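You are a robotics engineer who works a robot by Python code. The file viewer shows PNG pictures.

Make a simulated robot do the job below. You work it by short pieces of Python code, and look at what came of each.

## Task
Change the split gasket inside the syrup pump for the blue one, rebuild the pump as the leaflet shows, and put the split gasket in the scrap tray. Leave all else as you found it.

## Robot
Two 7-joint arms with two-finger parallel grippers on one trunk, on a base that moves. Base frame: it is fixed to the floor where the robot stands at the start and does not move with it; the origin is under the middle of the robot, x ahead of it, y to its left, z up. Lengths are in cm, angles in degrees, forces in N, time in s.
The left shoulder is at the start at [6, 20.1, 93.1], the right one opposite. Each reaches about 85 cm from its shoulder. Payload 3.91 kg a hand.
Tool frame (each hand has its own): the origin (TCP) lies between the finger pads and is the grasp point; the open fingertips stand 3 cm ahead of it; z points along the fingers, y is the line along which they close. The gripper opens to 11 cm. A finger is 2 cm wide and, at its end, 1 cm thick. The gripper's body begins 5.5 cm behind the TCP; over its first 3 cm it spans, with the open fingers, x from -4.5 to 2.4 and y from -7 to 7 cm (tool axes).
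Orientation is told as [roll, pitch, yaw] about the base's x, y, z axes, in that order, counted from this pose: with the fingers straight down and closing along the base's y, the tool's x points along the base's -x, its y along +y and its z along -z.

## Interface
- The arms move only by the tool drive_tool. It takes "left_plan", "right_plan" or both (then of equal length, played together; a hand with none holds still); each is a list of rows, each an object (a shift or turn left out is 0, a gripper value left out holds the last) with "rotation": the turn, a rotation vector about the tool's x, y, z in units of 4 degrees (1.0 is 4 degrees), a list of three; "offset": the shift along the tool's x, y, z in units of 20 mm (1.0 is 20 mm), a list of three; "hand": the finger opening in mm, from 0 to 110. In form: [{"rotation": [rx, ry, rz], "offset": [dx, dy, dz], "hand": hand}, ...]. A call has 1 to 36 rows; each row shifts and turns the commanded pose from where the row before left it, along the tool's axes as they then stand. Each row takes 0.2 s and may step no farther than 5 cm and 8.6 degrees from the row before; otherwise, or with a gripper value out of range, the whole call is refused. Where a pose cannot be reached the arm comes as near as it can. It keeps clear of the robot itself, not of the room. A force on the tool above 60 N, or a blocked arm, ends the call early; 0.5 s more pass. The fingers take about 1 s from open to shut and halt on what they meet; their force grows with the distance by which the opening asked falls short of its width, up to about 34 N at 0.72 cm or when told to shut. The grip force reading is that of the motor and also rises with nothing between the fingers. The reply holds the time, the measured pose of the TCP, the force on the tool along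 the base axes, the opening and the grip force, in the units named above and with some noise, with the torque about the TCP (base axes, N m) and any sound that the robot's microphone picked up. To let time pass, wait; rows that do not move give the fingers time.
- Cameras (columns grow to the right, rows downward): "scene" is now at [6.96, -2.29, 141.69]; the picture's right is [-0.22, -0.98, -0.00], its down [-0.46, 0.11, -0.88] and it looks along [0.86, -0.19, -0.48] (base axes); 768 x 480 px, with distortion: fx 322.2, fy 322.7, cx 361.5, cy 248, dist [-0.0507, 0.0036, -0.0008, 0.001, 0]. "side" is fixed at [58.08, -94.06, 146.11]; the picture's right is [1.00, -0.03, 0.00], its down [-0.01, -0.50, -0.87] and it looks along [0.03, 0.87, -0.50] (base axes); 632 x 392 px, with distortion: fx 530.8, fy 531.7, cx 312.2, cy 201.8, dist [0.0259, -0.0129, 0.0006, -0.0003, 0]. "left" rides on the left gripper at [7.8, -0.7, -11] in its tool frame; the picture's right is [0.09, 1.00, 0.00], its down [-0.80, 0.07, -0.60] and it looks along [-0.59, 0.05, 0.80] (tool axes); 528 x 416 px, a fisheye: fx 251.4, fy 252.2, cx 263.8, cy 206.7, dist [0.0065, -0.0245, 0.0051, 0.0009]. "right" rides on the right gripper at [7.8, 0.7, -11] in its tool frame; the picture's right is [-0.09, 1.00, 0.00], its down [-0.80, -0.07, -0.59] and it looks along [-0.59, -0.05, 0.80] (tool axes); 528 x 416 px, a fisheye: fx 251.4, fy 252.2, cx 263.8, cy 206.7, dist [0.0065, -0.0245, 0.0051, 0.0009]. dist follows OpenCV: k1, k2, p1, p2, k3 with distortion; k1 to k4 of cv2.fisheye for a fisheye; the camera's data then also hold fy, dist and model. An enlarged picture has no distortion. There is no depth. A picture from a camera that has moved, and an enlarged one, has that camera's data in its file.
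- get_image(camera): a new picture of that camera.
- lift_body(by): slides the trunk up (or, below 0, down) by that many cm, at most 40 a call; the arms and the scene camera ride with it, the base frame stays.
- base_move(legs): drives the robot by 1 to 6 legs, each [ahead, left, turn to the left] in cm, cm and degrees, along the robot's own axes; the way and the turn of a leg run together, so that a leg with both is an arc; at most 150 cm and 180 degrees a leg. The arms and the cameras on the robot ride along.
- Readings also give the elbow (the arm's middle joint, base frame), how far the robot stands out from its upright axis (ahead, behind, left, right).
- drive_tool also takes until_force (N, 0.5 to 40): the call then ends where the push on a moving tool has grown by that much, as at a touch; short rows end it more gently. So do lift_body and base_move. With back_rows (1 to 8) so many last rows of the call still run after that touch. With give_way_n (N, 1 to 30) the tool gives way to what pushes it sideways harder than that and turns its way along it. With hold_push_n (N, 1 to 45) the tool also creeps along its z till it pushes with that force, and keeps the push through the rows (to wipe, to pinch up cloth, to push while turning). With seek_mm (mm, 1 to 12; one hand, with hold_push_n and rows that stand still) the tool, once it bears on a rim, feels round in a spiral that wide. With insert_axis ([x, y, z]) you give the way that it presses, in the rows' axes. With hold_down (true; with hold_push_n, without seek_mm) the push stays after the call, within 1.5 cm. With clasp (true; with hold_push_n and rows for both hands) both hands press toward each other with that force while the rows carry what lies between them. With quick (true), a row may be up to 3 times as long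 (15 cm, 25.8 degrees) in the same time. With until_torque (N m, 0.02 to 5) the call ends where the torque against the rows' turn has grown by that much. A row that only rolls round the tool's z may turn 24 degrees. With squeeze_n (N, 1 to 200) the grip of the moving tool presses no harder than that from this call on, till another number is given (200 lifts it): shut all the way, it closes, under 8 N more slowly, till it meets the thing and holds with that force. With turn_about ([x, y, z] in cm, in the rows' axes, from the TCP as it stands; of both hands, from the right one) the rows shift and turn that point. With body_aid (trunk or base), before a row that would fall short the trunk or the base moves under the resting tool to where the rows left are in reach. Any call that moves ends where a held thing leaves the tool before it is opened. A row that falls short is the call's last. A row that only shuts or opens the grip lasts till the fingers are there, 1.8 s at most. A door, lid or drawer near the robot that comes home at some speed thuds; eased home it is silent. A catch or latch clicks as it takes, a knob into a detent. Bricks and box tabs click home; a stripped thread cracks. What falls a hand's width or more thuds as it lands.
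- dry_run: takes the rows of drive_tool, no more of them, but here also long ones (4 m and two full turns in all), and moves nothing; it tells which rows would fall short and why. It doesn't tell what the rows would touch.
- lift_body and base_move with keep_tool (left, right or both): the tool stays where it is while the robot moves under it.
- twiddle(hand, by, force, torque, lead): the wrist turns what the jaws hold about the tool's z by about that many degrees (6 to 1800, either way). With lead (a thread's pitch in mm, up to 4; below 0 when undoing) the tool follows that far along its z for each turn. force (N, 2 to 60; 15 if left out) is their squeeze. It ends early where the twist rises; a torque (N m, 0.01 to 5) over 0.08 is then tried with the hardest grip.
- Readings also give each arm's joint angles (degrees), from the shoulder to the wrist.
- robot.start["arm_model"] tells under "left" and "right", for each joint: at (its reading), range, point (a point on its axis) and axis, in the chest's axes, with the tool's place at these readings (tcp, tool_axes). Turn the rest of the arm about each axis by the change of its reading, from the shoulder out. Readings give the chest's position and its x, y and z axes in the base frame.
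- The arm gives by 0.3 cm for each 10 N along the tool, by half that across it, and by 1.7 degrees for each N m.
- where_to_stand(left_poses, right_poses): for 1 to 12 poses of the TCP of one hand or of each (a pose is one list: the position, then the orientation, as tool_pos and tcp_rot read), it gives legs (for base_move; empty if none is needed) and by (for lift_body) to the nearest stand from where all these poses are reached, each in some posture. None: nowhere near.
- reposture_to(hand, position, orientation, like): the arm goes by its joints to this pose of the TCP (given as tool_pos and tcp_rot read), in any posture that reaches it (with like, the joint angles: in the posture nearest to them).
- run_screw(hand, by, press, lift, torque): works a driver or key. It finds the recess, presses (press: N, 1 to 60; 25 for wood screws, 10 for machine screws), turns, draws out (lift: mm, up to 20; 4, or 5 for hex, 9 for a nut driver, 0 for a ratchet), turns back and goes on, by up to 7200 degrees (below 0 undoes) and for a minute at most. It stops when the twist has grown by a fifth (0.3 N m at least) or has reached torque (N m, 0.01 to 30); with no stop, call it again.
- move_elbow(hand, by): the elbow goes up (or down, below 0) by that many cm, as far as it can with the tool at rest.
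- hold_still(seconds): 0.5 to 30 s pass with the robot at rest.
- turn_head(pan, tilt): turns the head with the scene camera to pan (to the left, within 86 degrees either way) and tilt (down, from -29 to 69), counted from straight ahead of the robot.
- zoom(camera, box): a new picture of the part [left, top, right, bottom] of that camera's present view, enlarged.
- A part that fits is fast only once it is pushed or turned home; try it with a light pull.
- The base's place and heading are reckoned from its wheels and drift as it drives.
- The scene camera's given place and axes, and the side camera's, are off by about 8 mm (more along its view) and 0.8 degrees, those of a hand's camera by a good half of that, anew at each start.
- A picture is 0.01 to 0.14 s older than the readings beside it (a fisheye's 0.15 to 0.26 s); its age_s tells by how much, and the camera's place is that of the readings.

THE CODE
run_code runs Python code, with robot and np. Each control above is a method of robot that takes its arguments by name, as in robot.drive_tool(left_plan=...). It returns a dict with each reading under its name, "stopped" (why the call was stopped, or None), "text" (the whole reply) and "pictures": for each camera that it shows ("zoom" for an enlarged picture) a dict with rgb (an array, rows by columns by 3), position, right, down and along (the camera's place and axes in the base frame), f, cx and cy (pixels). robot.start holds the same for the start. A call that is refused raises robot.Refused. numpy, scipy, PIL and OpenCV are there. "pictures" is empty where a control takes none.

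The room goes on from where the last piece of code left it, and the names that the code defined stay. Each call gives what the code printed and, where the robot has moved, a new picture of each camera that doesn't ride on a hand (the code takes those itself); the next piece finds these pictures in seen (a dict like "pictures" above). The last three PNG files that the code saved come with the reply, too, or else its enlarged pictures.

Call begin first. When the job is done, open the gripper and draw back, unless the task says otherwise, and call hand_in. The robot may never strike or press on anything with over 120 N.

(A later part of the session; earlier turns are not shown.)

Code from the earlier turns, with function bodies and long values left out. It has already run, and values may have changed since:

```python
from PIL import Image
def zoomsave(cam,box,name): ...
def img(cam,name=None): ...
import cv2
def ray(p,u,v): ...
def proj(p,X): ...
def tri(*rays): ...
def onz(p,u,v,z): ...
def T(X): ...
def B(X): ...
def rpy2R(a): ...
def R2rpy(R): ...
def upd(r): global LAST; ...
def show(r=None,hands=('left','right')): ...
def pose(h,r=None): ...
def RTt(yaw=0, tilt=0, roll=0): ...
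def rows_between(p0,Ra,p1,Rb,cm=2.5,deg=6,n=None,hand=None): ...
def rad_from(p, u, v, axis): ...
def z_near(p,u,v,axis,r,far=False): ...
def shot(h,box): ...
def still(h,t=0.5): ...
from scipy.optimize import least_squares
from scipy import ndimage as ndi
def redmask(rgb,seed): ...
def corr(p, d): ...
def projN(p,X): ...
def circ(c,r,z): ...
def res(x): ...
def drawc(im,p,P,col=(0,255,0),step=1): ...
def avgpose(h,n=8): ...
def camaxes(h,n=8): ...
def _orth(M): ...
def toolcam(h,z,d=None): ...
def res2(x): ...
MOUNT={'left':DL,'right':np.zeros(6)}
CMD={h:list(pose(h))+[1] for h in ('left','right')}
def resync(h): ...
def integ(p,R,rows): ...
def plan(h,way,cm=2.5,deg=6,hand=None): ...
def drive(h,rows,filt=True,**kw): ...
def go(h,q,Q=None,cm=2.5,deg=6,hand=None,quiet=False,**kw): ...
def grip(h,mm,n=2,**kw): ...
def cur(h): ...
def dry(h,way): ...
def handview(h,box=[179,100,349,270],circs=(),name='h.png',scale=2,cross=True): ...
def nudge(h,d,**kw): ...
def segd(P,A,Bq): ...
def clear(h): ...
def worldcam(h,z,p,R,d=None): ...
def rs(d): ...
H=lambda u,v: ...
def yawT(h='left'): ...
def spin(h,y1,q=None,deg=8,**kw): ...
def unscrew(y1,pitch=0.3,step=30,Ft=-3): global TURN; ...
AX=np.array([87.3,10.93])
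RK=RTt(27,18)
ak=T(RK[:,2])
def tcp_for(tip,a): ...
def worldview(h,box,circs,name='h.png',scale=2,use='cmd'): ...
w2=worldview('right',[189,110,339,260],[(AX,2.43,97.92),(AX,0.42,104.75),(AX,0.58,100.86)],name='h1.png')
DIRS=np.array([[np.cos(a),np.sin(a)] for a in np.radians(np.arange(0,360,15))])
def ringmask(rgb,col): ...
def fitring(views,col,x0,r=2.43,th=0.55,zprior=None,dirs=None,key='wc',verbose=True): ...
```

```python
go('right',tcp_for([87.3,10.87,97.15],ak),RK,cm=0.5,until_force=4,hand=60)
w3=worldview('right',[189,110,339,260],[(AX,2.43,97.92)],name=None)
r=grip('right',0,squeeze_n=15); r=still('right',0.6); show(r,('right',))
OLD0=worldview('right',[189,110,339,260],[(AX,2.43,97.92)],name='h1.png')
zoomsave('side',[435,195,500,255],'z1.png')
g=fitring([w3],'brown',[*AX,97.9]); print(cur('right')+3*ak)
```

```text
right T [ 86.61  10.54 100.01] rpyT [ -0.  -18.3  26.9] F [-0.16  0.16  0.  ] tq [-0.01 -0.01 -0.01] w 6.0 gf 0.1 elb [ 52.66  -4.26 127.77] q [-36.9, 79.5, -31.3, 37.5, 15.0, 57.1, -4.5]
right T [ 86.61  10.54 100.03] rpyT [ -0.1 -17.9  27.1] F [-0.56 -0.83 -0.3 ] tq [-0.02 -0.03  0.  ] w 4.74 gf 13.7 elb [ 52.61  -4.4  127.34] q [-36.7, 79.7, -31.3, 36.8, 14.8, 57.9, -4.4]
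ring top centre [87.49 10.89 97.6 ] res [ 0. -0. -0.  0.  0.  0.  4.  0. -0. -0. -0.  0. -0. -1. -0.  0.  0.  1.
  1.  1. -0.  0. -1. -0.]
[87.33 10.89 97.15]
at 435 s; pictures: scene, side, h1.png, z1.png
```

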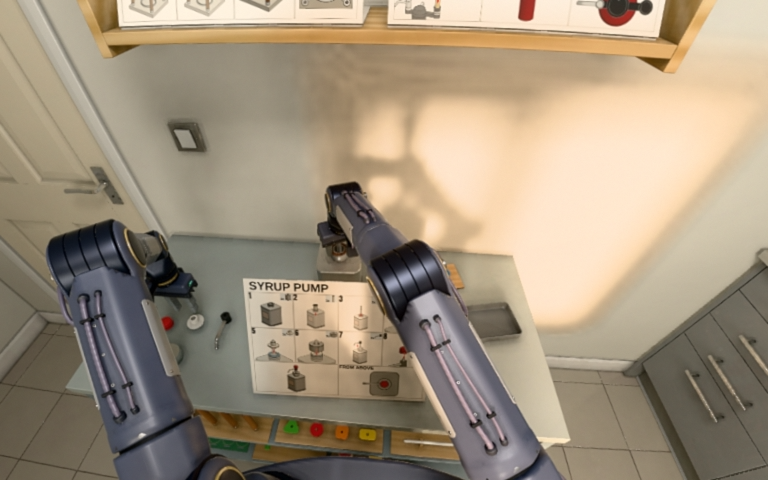

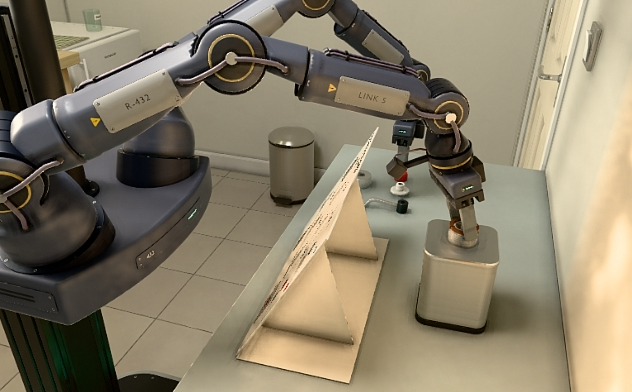

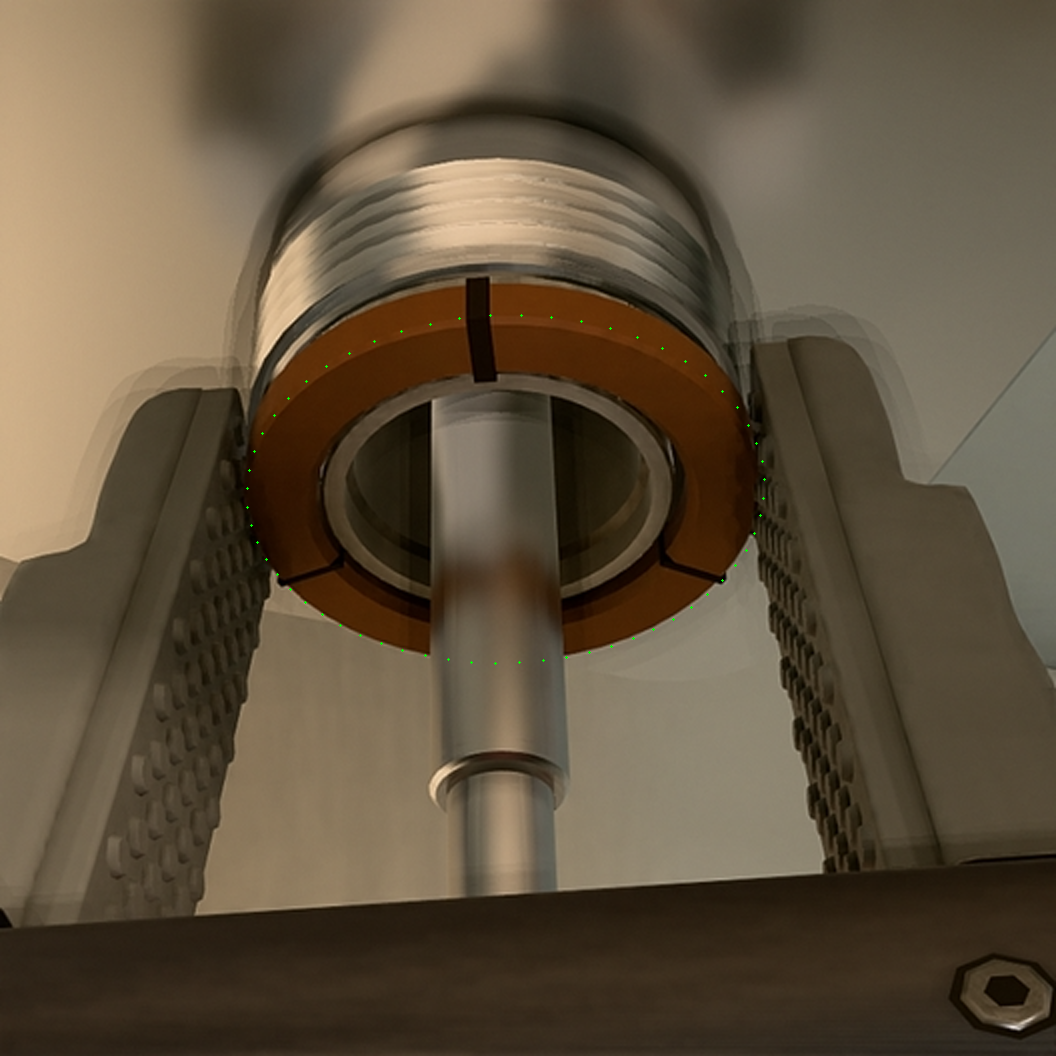

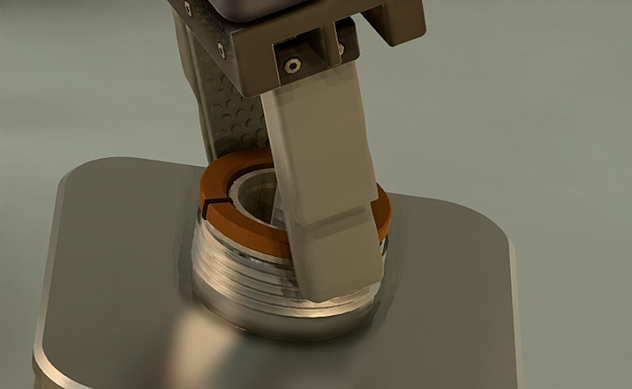

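```python
GK_TCP=cur('right').copy()
r=nudge('right',[0,0,1],cm=0.1,until_force=5,filt=False)
OLD1=worldview('right',[189,110,339,260],[(AX,2.4,98.9)],name='h1.png',scale=1)
if not r['stopped']:
    r=nudge('right',[0,0,8.2],cm=0.6,until_force=3)
zoomsave('side',[430,150,520,255],'z1.png')
pr=img('right','r.png')
```

```text
right T [ 86.59  10.55 101.04] rpyT [ -0.1 -17.9  27.1] F [ 0.26 -0.44 -0.3 ] tq [ 0.03 -0.02 -0.02] w 4.74 gf 12.8 elb [ 52.57  -4.38 127.72] q [-36.8, 79.0, -31.3, 36.2, 14.6, 59.1, -4.3]
right T [ 86.55  10.55 109.14] rpyT [ -0.1 -17.8  27.1] F [ 0.29 -0.54  0.  ] tq [-0.02 -0.04 -0.02] w 4.74 gf 13.6 elb [ 52.49  -5.25 129.55] q [-37.1, 75.3, -31.5, 27.9, 13.1, 70.8, -2.8]
at 441 s; pictures: scene, side, h1.png, z1.png, r.png
```

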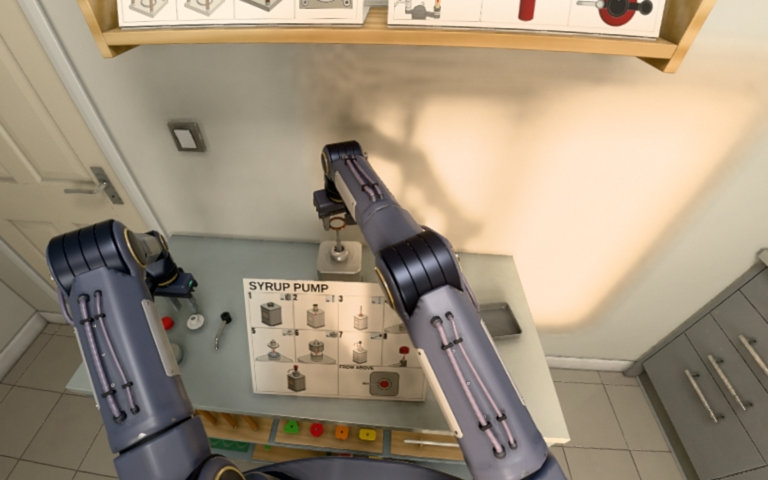

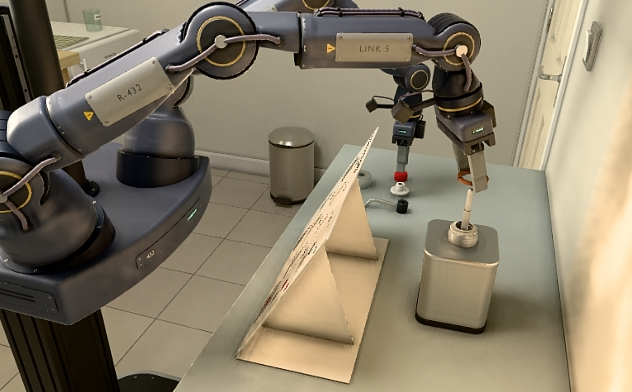

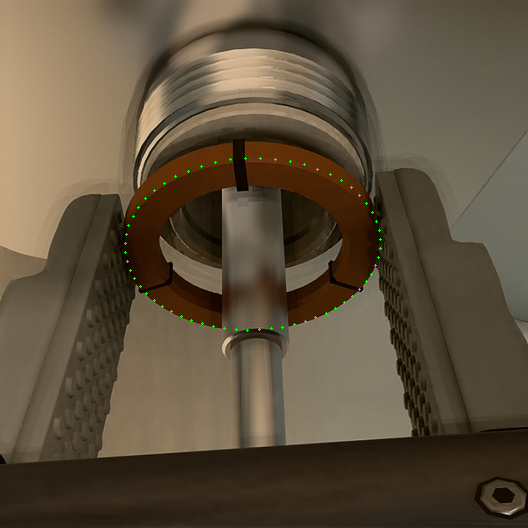

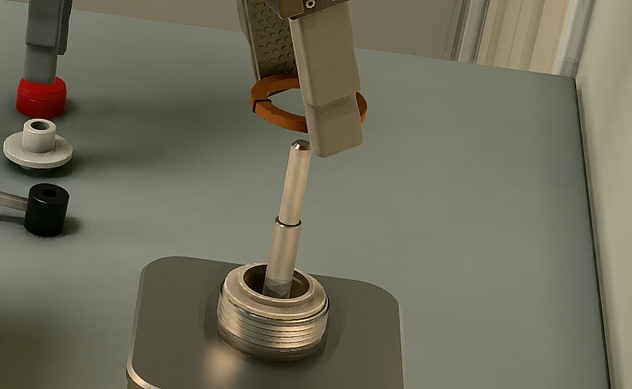

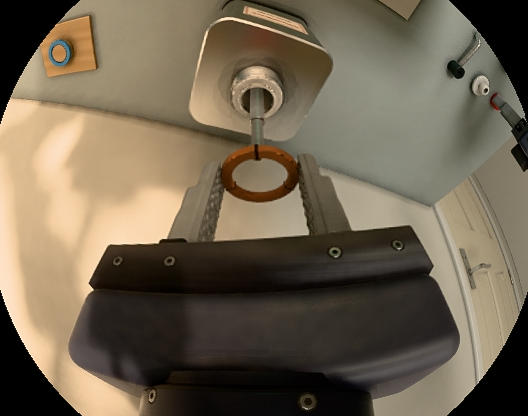

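```python
go('right',[82,0,113],RTt(15,18),cm=2,quiet=True)
go('right',[78,-30,110],RTt(0,18),cm=3,quiet=True)
go('right',[74,-31,96],RTt(0,18),cm=2.5); clear('right')
pr=img('right','r.png'); S3=seen['scene']
wt=worldview('right',[150,40,380,270],[((77,-32.5),5,80.3)],name='h1.png')
```

```text
right T [ 74.24 -30.9   95.92] rpyT [  0.3 -17.9  -0. ] F [ 0.48 -0.47 -0.2 ] tq [-0.    0.03 -0.02] w 4.74 gf 13.5 elb [ 48.71 -24.55 139.63] q [-12.0, 43.3, -34.8, 97.6, 20.4, 23.4, -31.0]
right wrist [ 67.94 -31.01 115.43] elbow [ 48.71 -24.55 139.63] cam [ 63.44 -30.26 103.99] | leaflet dist: forearm 19.6 hand 17.8 cam 17.4
at 448 s; pictures: scene, side, r.png, h1.png
```

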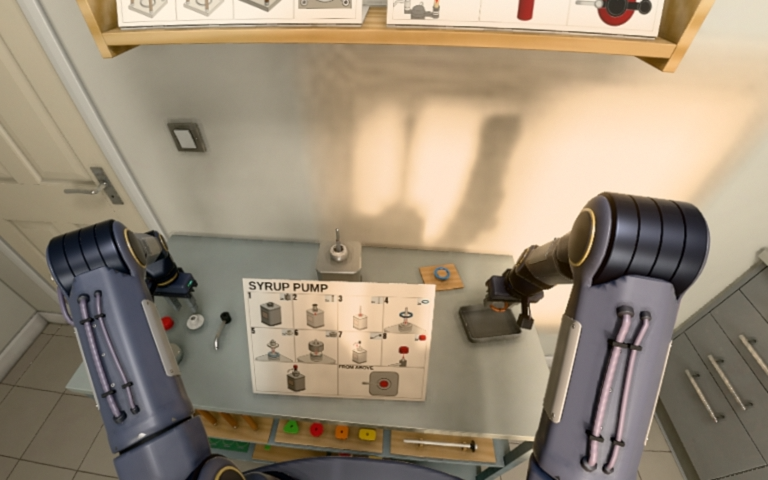

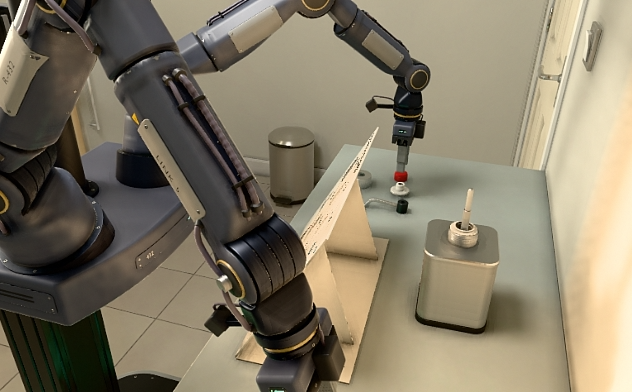

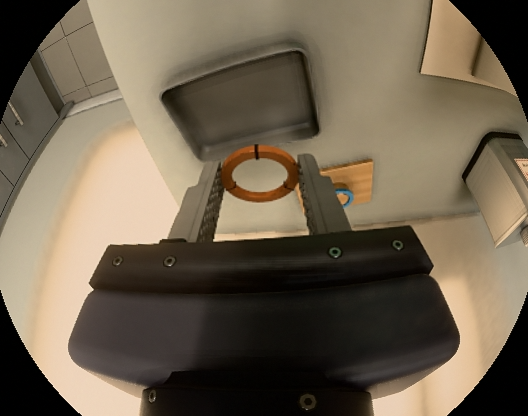

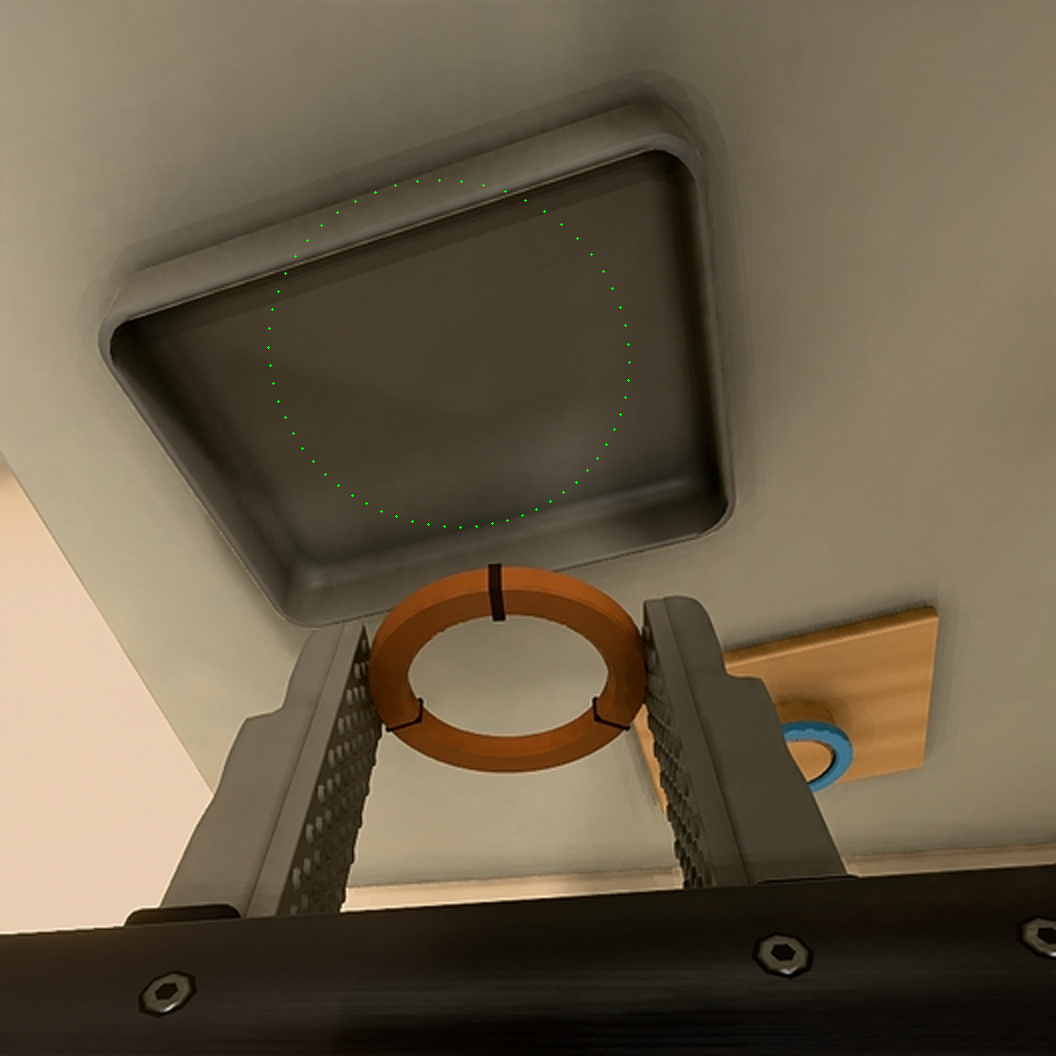

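```python
cs=[T(onz(wt['wc'],*H(*a),82.3)) for a in [(105,335),(685,155),(728,525),(290,622)]]; print(cs); tc=np.mean(cs,0); print(tc)
R18=RTt(0,18); a18=T(R18[:,2])
go('right',tcp_for([tc[0],tc[1],82],a18),R18,cm=2,until_force=4); clear('right')
r=go('right',tcp_for([tc[0],tc[1],80.1],a18),R18,cm=0.12,until_force=2.5)
print(T(pose('right')[0])+3*a18)
assert r['stopped']
nudge('right',[0,0,0.1],quiet=True)
grip('right',62,n=3)
go('right',cur('right')+[0,0,9],None,cm=1.5)
wt2=worldview('right',[150,40,380,270],[],name='h1.png',scale=1)
```

```text
[array([ 73.83, -40.53,  82.3 ]), array([ 71.33, -26.58,  82.3 ]), array([ 81.23, -24.63,  82.3 ]), array([ 83.67, -38.89,  82.3 ])]
[ 77.52 -32.66  82.3 ]
right T [ 76.55 -32.57  84.75] rpyT [  0.2 -17.9  -0. ] F [ 0.51 -0.25  0.  ] tq [-0.03  0.03  0.01] w 4.74 gf 13.0 elb [ 54.65 -28.27 131.14] q [2.5, 57.9, -23.9, 88.4, 22.6, 14.4, -36.0]
right wrist [ 70.25 -32.64 104.26] elbow [ 54.65 -28.27 131.14] cam [ 65.75 -31.91  92.82] | leaflet dist: forearm 18.8 hand 19.6 cam 18.9
  >> stopped in row 13 (right hand): the force on the tool changed by as much as was asked; the commanded pose now lies on the row's line, as far along as the tool got
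right T [ 76.41 -32.7   83.64] rpyT [  0.2 -17.8  -0. ] F [-0.73  0.28 -0.3 ] tq [ 0.   -0.01  0.  ] w 4.74 gf 13.9 elb [ 55.16 -28.81 130.48] q [3.6, 59.2, -23.0, 87.8, 22.5, 13.4, -36.4]
STOPPED stopped in row 13 (right hand): the force on the tool changed by as much as was asked; the commanded pose now lies on the row's line, as far along as the tool got
[ 77.34 -32.7   80.79]
right T [ 76.53 -32.71  92.86] rpyT [  0.2 -17.8  -0. ] F [-0.16  0.16  0.1 ] tq [ 0.04 -0.01  0.01] w 6.18 gf 0.0 elb [ 51.24 -26.5  136.6 ] q [-5.1, 48.4, -30.3, 91.1, 19.5, 23.0, -31.6]
at 460 s; pictures: scene, side, h1.png
```

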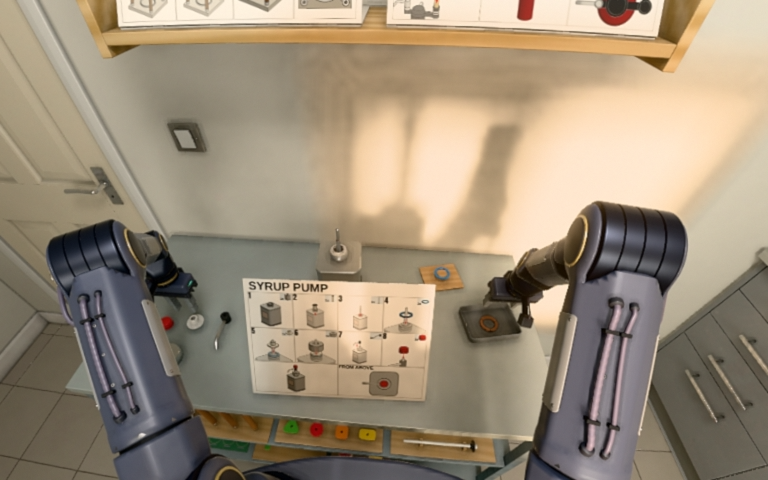

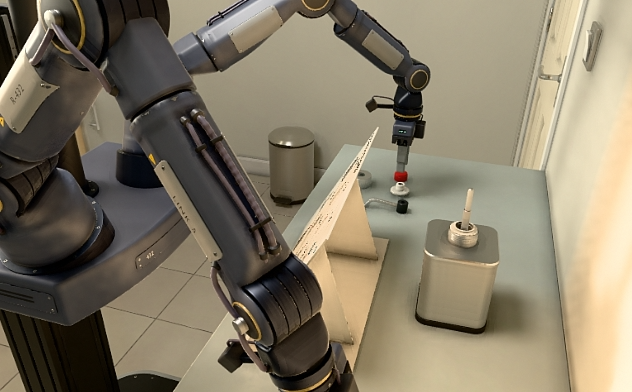

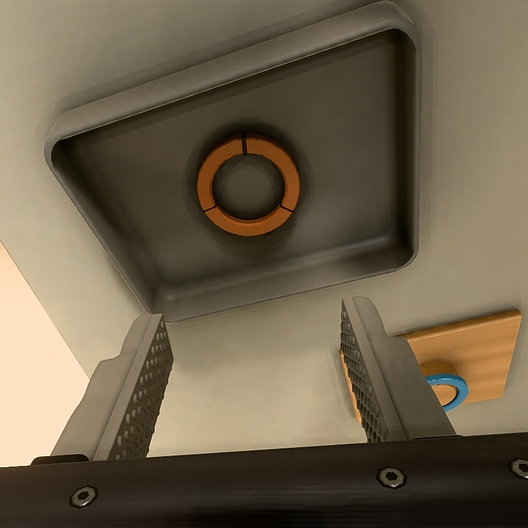

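```python
go('right',tcp_for([86,-24,93],a18),R18,cm=2,hand=70); clear('right')
b1=worldview('right',[210,110,350,250],[((93.5,-20.5),2.4,83)],name='h0.png',scale=1)
g=fitring([b1],'blue',[93.5,-20.5,83],r=2.40)
go('right',tcp_for([g[0],g[1],g[2]+5],a18),R18,cm=1.5); clear('right')
b2=worldview('right',[189,60,339,210],[(g[:2],2.4,g[2])],name='h1.png')
g=fitring([b2],'blue',g,r=2.40); g=fitring([b1,b2],'blue',g,r=2.40)
```

```text
right T [ 85.13 -23.9   95.97] rpyT [ -0.3 -18.1  -0. ] F [0.16 0.48 0.2 ] tq [ 0.03 -0.03  0.03] w 6.93 gf 0.1 elb [ 53.64 -19.08 134.01] q [-16.7, 58.9, -36.2, 72.2, 18.5, 36.1, -15.2]
right wrist [ 78.77 -23.79 115.46] elbow [ 53.64 -19.08 134.01] cam [ 74.3  -23.14 104.  ] | leaflet dist: forearm 15.8 hand 15.7 cam 11.6
ring top centre [ 93.8  -20.58  82.42] res [-0. -1. -0.  1.  0.  0.  0.  0.  0.  0. -0. -1. -0.  0. -0.  0.  0.  0.
  0.  0. -0.  0.  0. -1.]
right T [ 93.06 -20.55  90.35] rpyT [ -0.3 -18.1  -0. ] F [0.38 0.45 0.  ] tq [-0.02  0.02 -0.01] w 6.93 gf 0.1 elb [ 58.48 -17.2  123.53] q [-11.2, 77.8, -37.1, 43.1, 20.5, 45.9, -7.7]
right wrist [ 86.69 -20.44 109.84] elbow [ 58.48 -17.2  123.53] cam [ 82.23 -19.79  98.38] | leaflet dist: forearm 11.4 hand 19.0 cam 16.9
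ring top centre [ 94.08 -20.64  82.4 ] res [-1. -1. -0.  0.  0.  0.  1.  0.  0.  0. -0. -1. -1. -0. -0.  0.  0.  0.
  0.  0.  0.  0.  0. -0.]
ring top centre [ 94.11 -20.62  82.31] res [-3. -2.  0.  2.  3.  4.  4.  5.  4.  4.  3.  1.  1. -0. -2. -3. -4. -5.
 -6. -6. -6. -6. -5. -5. -0. -1. -1. -0. -1. -1. -1. -2. -2. -1. -2. -2.
 -2. -1. -0.  1.  1.  1.  2.  2.  1.  1.  1.  0.]
at 463 s; pictures: scene, side, h0.png, h1.png
```

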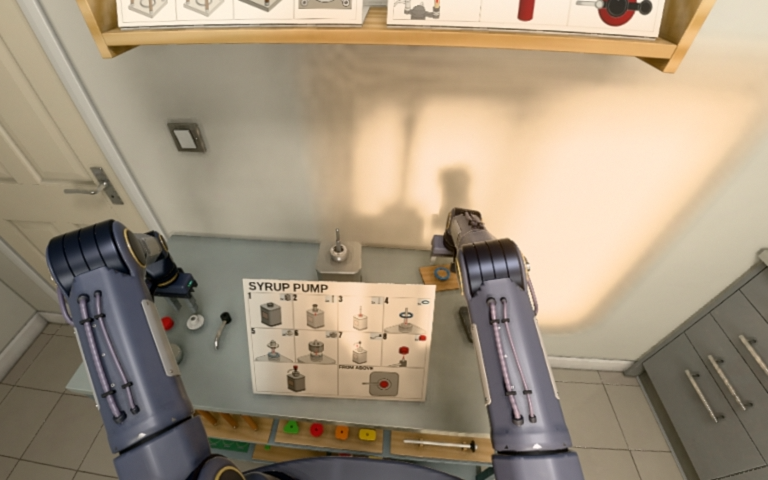

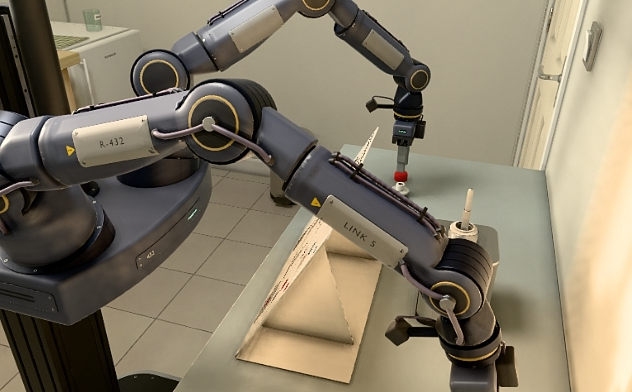

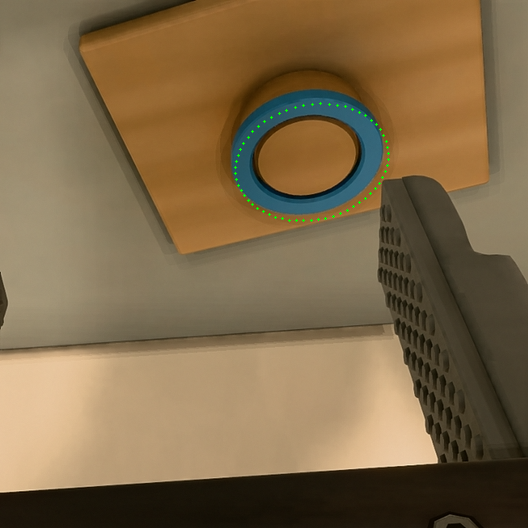

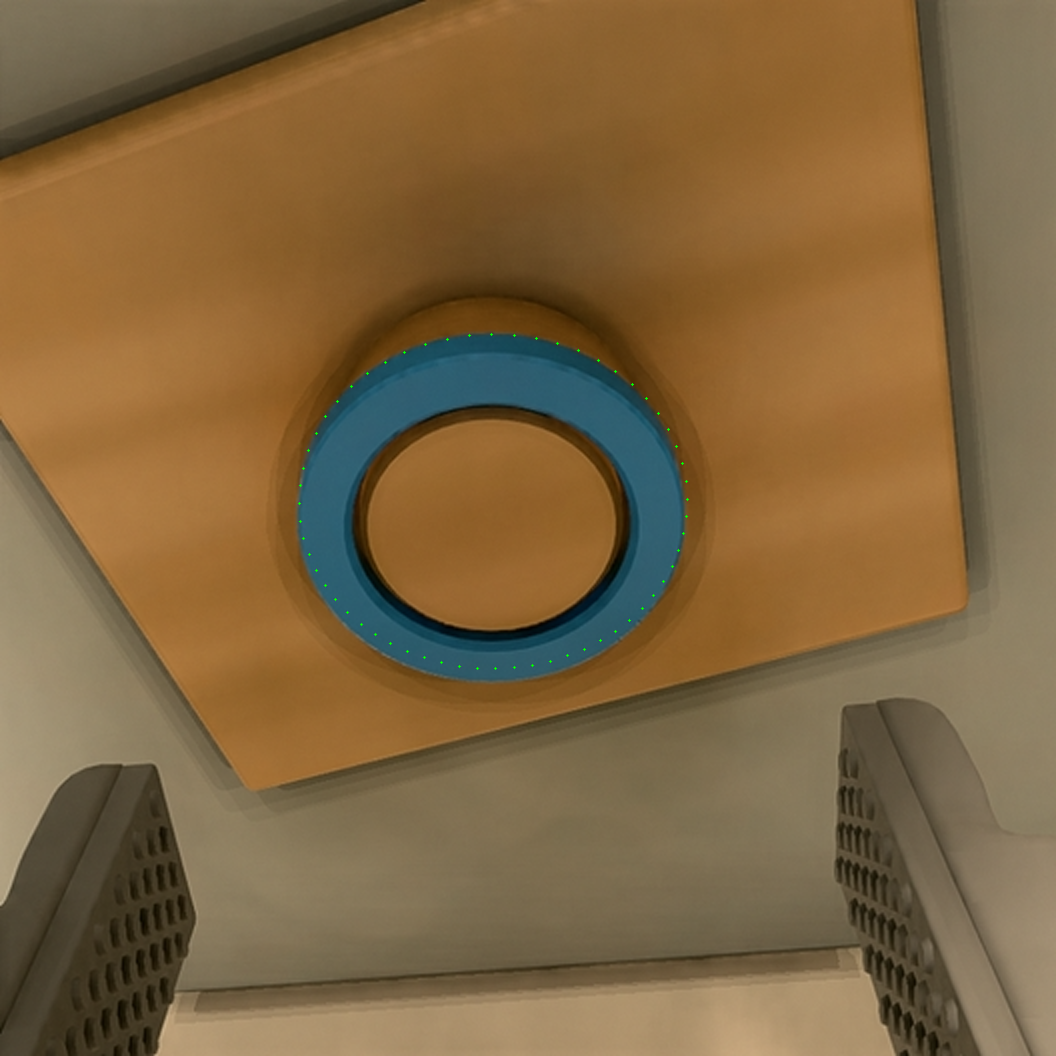

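```python
g=np.array([94.09,-20.63,82.38])
go('right',tcp_for([g[0],g[1],g[2]+5],ak),RK,cm=1.5); 
r=upd(robot.move_elbow(hand='right',by=2)); clear('right')
go('right',tcp_for([g[0],g[1],g[2]+1.2],ak),RK,cm=0.8,until_force=4); clear('right')
b3=worldview('right',[189,110,339,260],[(g[:2],2.4,g[2])],name='h1.png')
g3=fitring([b3],'blue',g,r=2.40); print(cur('right')+3*ak)
gb=fitring([w2],'brown',[*AX,97.9],r=2.40); gb=fitring([w3],'brown',[*AX,97.9],r=2.40)
```

```text
right T [ 93.26 -20.97  90.22] rpyT [ -0.  -18.   26.9] F [-0.25 -0.19  0.6 ] tq [-0.01 -0.03  0.02] w 6.93 gf 0.0 elb [ 58.81 -21.79 122.62] q [-3.7, 77.2, -26.1, 37.5, 18.0, 51.0, -38.2]
right wrist [ 87.61 -23.85 109.75] elbow [ 58.81 -21.79 122.62] cam [ 83.3  -25.22  98.29] | leaflet dist: forearm 13.7 hand 21.3 cam 20.5
right T [ 93.41 -21.1   86.43] rpyT [  0.1 -18.1  26.8] F [ 0.6   0.41 -0.7 ] tq [ 0.01  0.   -0.01] w 6.93 gf 0.1 elb [ 59.5  -21.89 119.83] q [-1.6, 81.6, -25.3, 34.6, 18.1, 48.9, -38.5]
right wrist [ 87.75 -24.01 105.92] elbow [ 59.5  -21.89 119.83] cam [ 83.44 -25.38  94.46] | leaflet dist: forearm 11.9 hand 21.4 cam 22.2
ring top centre [ 93.72 -20.5   82.54] res [-1. -1. -0.  0.  0.  1.  1.  1.  0.  0. -1. -1. -1.  0. -0. -0.  0.  0.
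  1.  0. -0.  0.  0. -0.]
[ 94.11 -20.64  83.58]
ring top centre [87.3  10.86 97.76] res [-1. -1. -1.  1.  0.  0.  5.  0.  0.  0. -0. -1. -1.  0. -0.  0. -0.  1.
  2. -0.  0.  0. -0. -0.]
ring top centre [87.36 10.84 97.73] res [ 0. -0. -1.  0.  0.  0.  4.  0. -0. -0. -0.  0. -0. -1. -1.  0.  0.  1.
  1.  1. -0.  0. -1. -1.]
at 467 s; pictures: scene, side, h1.png
```

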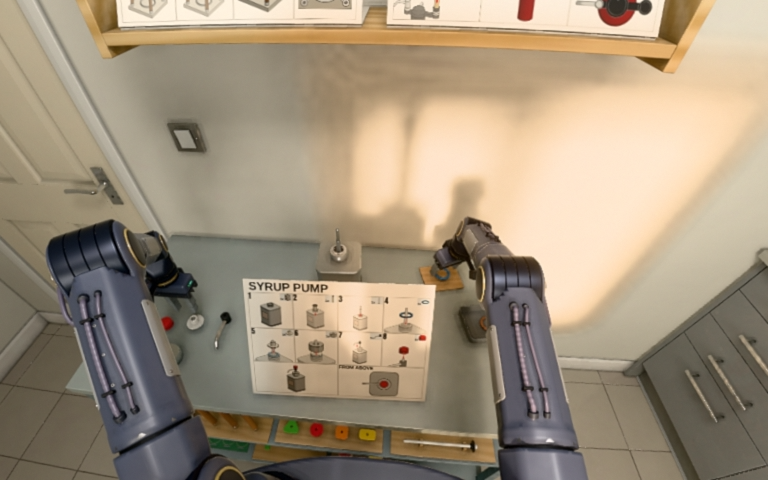

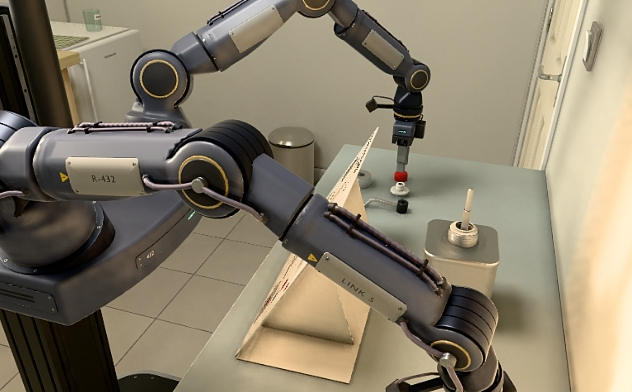

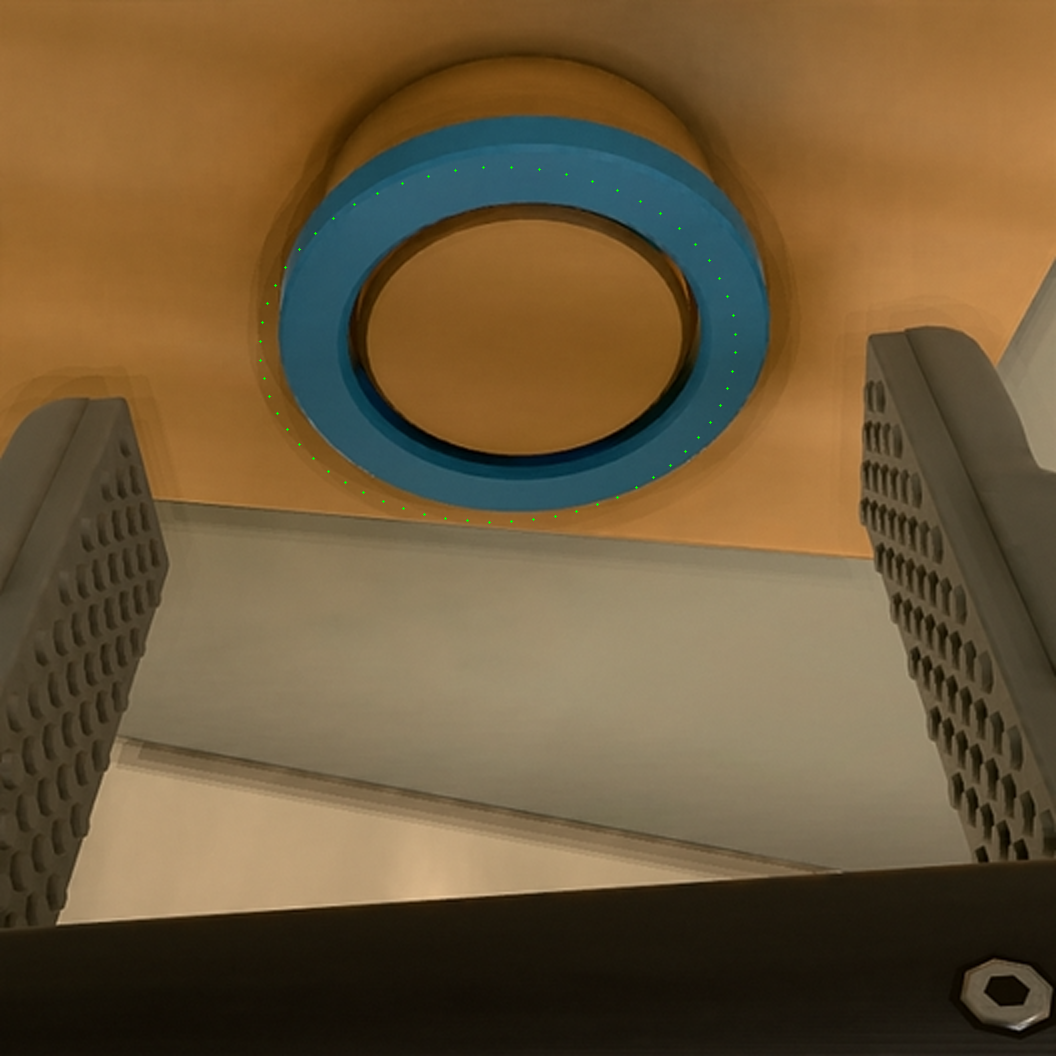

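```python
go('right',tcp_for([93.72,-20.5,83.4],ak),RK,cm=0.5,hand=62,quiet=True)
go('right',tcp_for([93.72,-20.5,81.98],ak),RK,cm=0.4,until_force=4); clear('right')
b4=worldview('right',[189,110,339,260],[(g3[:2],2.4,g3[2])],name='h0.png',scale=1)
g4=fitring([b4],'blue',g3,r=2.40); tip=cur('right')+3*ak; print(tip)
d=g4-tip-[0,0,0.58]; print('corr',d)
if np.linalg.norm(d)<0.5:
    nudge('right',d,filt=False,quiet=True)
    r=grip('right',0,squeeze_n=15); r=still('right',0.6); show(r,('right',))
    NEW0=worldview('right',[189,110,339,260],[],name=None)
    Image.fromarray(np.hstack([OLD0['rgb'],NEW0['rgb']])).save('m.png')
```

```text
right T [ 93.06 -21.    84.88] rpyT [  0.  -17.9  26.9] F [ 0.25  0.51 -0.2 ] tq [ 0.01 -0.03  0.01] w 6.18 gf 0.1 elb [ 59.79 -21.84 119.19] q [-1.3, 82.7, -25.0, 35.4, 18.0, 47.2, -38.8]
right wrist [ 87.44 -23.85 104.39] elbow [ 59.79 -21.84 119.19] cam [ 83.11 -25.26  92.95] | leaflet dist: forearm 11.2 hand 21.2 cam 22.5
ring top centre [ 93.84 -20.52  82.55] res [-0. -1. -0. -0.  0.  0.  1.  0.  0. -0. -0. -1. -1.  1. -0. -0. -0.  0.
  1.  0. -0. -0.  0.  0.]
[ 93.74 -20.51  81.99]
corr [ 0.11 -0.01 -0.02]
right T [ 92.94 -20.89  84.94] rpyT [ -0.3 -18.1  26.9] F [-0.79 -0.48  0.2 ] tq [0.02 0.02 0.  ] w 4.8 gf 13.1 elb [ 59.47 -21.79 119.04] q [-1.5, 82.6, -25.0, 35.7, 18.0, 46.7, -38.7]
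at 473 s; pictures: scene, side, h0.png, m.png
```

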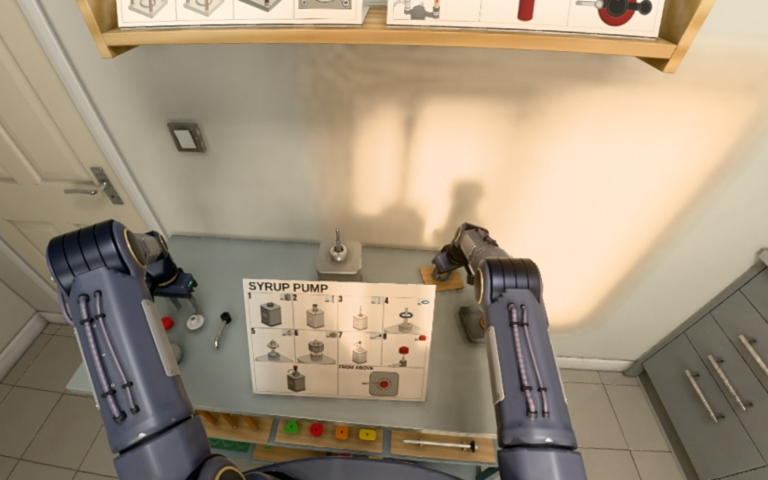

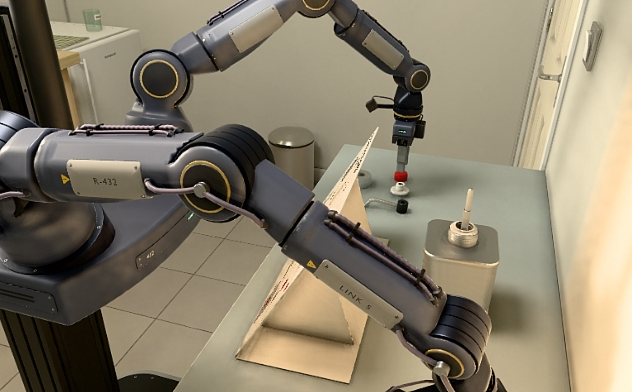

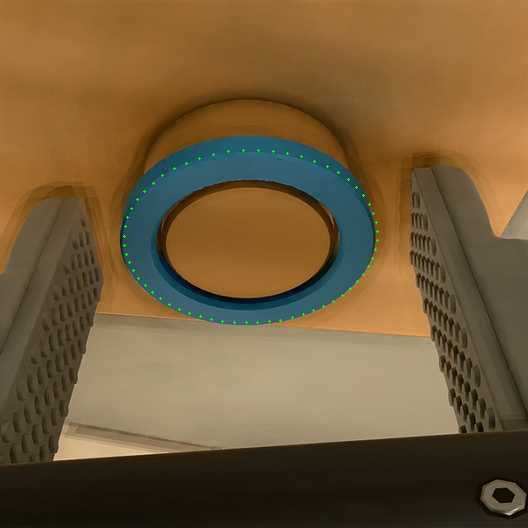

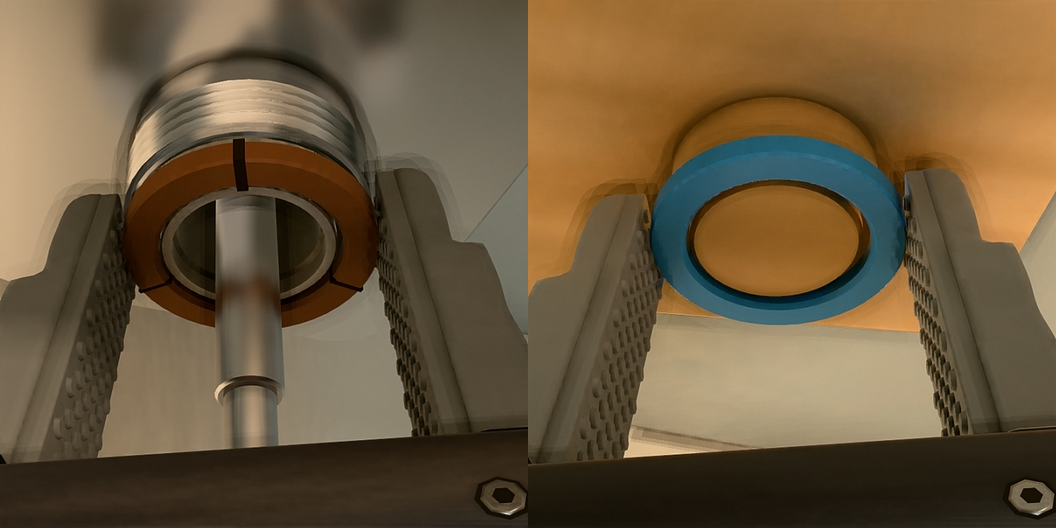

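```python
r=nudge('right',[0,0,1.2],cm=0.15,until_force=4,filt=False); assert not r['stopped']
go('right',[88,-22,98],RK,cm=2,quiet=True); clear('right')
go('right',[84,-16,112],RK,cm=2.5,quiet=True); clear('right')
go('right',[85,2,111.5],RK,cm=2.5,quiet=True); clear('right')
go('right',[GK_TCP[0],GK_TCP[1],109.2],RK,cm=1.5); clear('right'); print(GK_TCP)
NEW1=worldview('right',[189,110,339,260],[],name=None)
Image.fromarray(np.hstack([NEW0['rgb'],NEW1['rgb']])).save('m.png')
zoomsave('side',[430,150,520,255],'z1.png')
```

```text
right T [ 92.93 -20.91  86.01] rpyT [ -0.3 -18.1  26.9] F [ 0.16 -0.47  0.  ] tq [-0.01 -0.    0.  ] w 4.8 gf 13.0 elb [ 59.33 -21.97 120.34] q [-2.1, 81.1, -25.0, 36.9, 17.7, 47.1, -38.5]
right wrist [ 82.16 -24.7  117.37] elbow [ 54.65 -21.76 132.74] cam [ 77.89 -26.14 105.91] | leaflet dist: forearm 18.6 hand 18.5 cam 15.6
right wrist [ 78.28 -18.53 131.45] elbow [ 48.06 -19.12 140.51] cam [ 74.01 -19.97 119.99] | leaflet dist: forearm 26.3 hand 15.6 cam 15.1
right wrist [ 79.16  -0.74 130.81] elbow [ 49.59  -9.62 136.41] cam [ 74.89  -2.18 119.35] | leaflet dist: forearm 25.0 hand 16.5 cam 13.4
right T [ 86.51  10.55 109.  ] rpyT [ -0.3 -18.1  26.9] F [ 0.23 -0.66 -0.4 ] tq [ 0.03  0.02 -0.01] w 4.8 gf 12.2 elb [ 52.2   -5.26 129.83] q [-37.3, 75.2, -31.1, 28.5, 12.5, 70.1, -2.3]
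right wrist [ 80.79   7.77 128.49] elbow [ 52.2   -5.26 129.83] cam [ 76.51   6.33 117.03] | leaflet dist: forearm 21.7 hand 17.7 cam 12.5
[ 86.5   10.47 100.  ]
at 483 s; pictures: scene, side, m.png, z1.png
```

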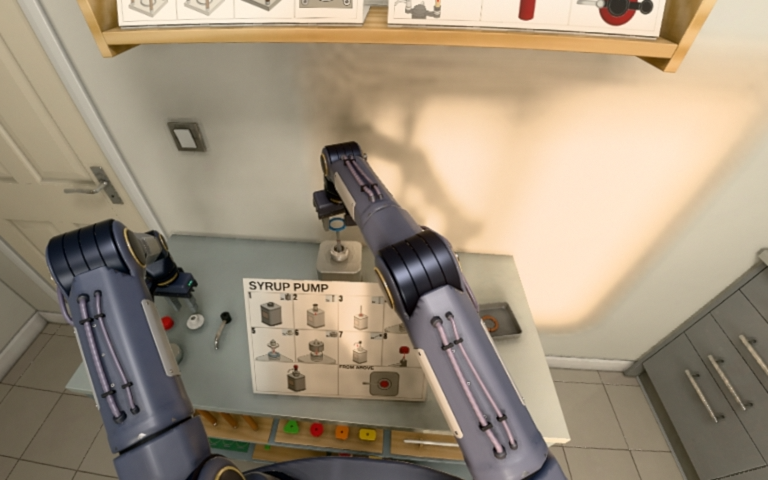

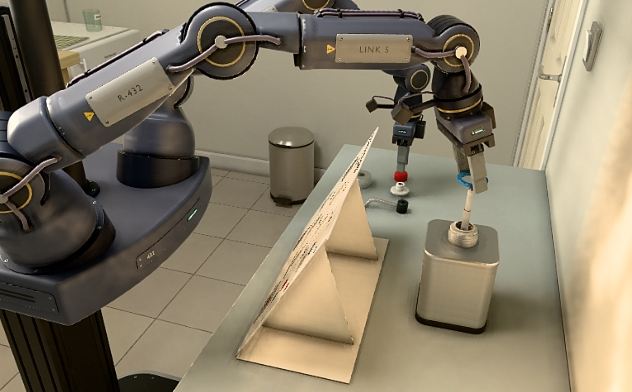

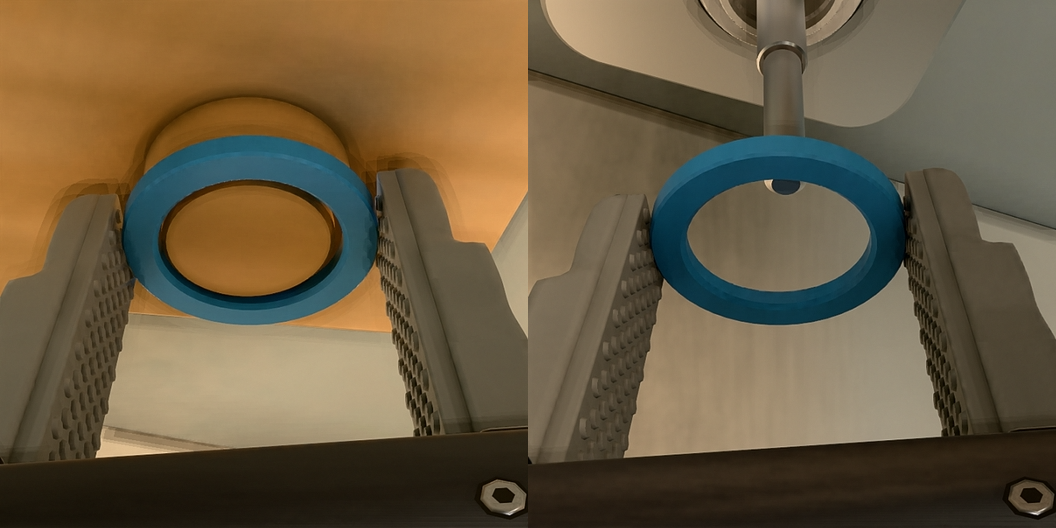

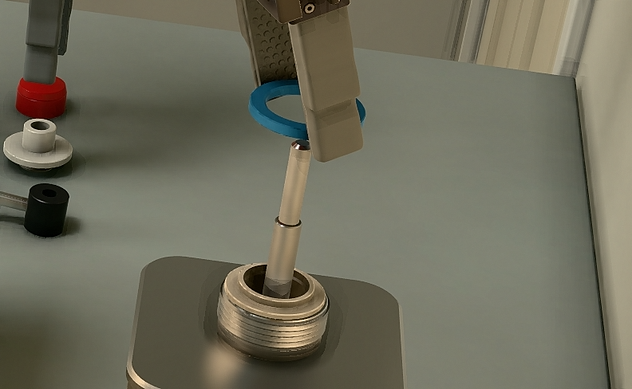

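```python
r=go('right',[GK_TCP[0]+0.03,GK_TCP[1]+0.02,101.1],RK,cm=0.7,until_force=3)
NEW2=worldview('right',[189,110,339,260],[],name=None)
Image.fromarray(np.hstack([OLD1['rgb'],NEW2['rgb']])).resize((2112,1056),Image.BICUBIC).save('m.png')
zoomsave('side',[435,195,500,255],'z1.png')
```

```text
right T [ 86.43  10.58 101.12] rpyT [ -0.3 -18.1  26.9] F [-0.07  0.51  0.  ] tq [-0.02 -0.01 -0.01] w 4.8 gf 13.2 elb [ 52.49  -4.46 127.98] q [-37.4, 78.7, -32.1, 37.2, 15.2, 58.5, -4.3]
at 486 s; pictures: scene, side, z1.png
```

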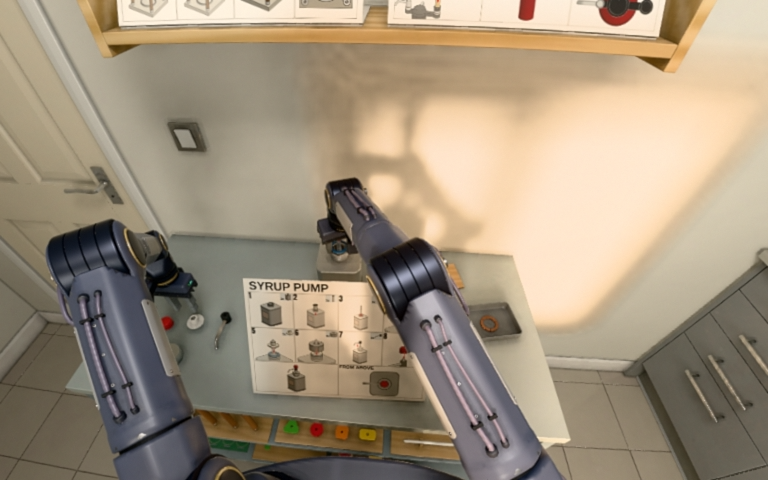

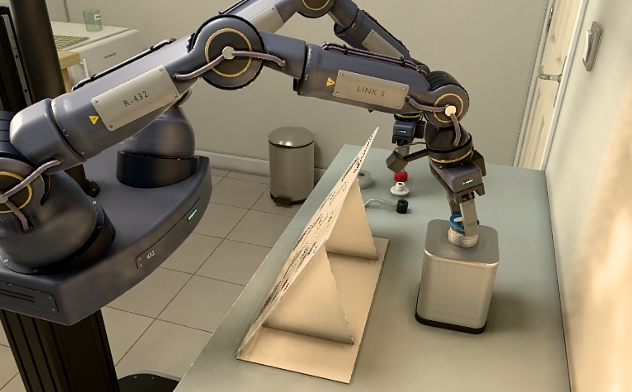

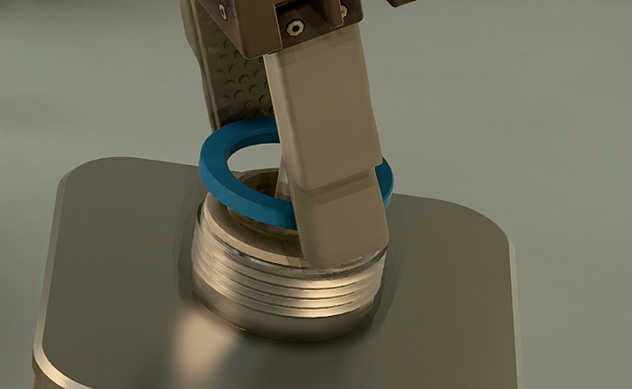

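```python
def shift(A,Bm,box,m=25):
    x0,y0,x1,y1=box; ga=cv2.cvtColor(A,cv2.COLOR_RGB2GRAY).astype(np.float32); gb=cv2.cvtColor(Bm,cv2.COLOR_RGB2GRAY).astype(np.float32)
    f=lambda g:g-cv2.GaussianBlur(g,(0,0),6)
    t=f(ga)[y0:y1,x0:x1]; X0=max(x0-m,0); Y0=max(y0-m,0)
    c=cv2.matchTemplate(f(gb)[Y0:y1+m,X0:x1+m],t,cv2.TM_CCOEFF_NORMED); j,i=np.unravel_index(c.argmax(),c.shape)
    return i+X0-x0,j+Y0-y0,round(float(c.max()),2)
print(shift(OLD1['rgb'],NEW2['rgb'],(130,20,380,125)))
Image.fromarray(np.hstack([OLD1['rgb'],NEW2['rgb']])).save('m.png')
```

```text
(np.int64(0), np.int64(-19), 0.77)
at 486 s; pictures: m.png
```

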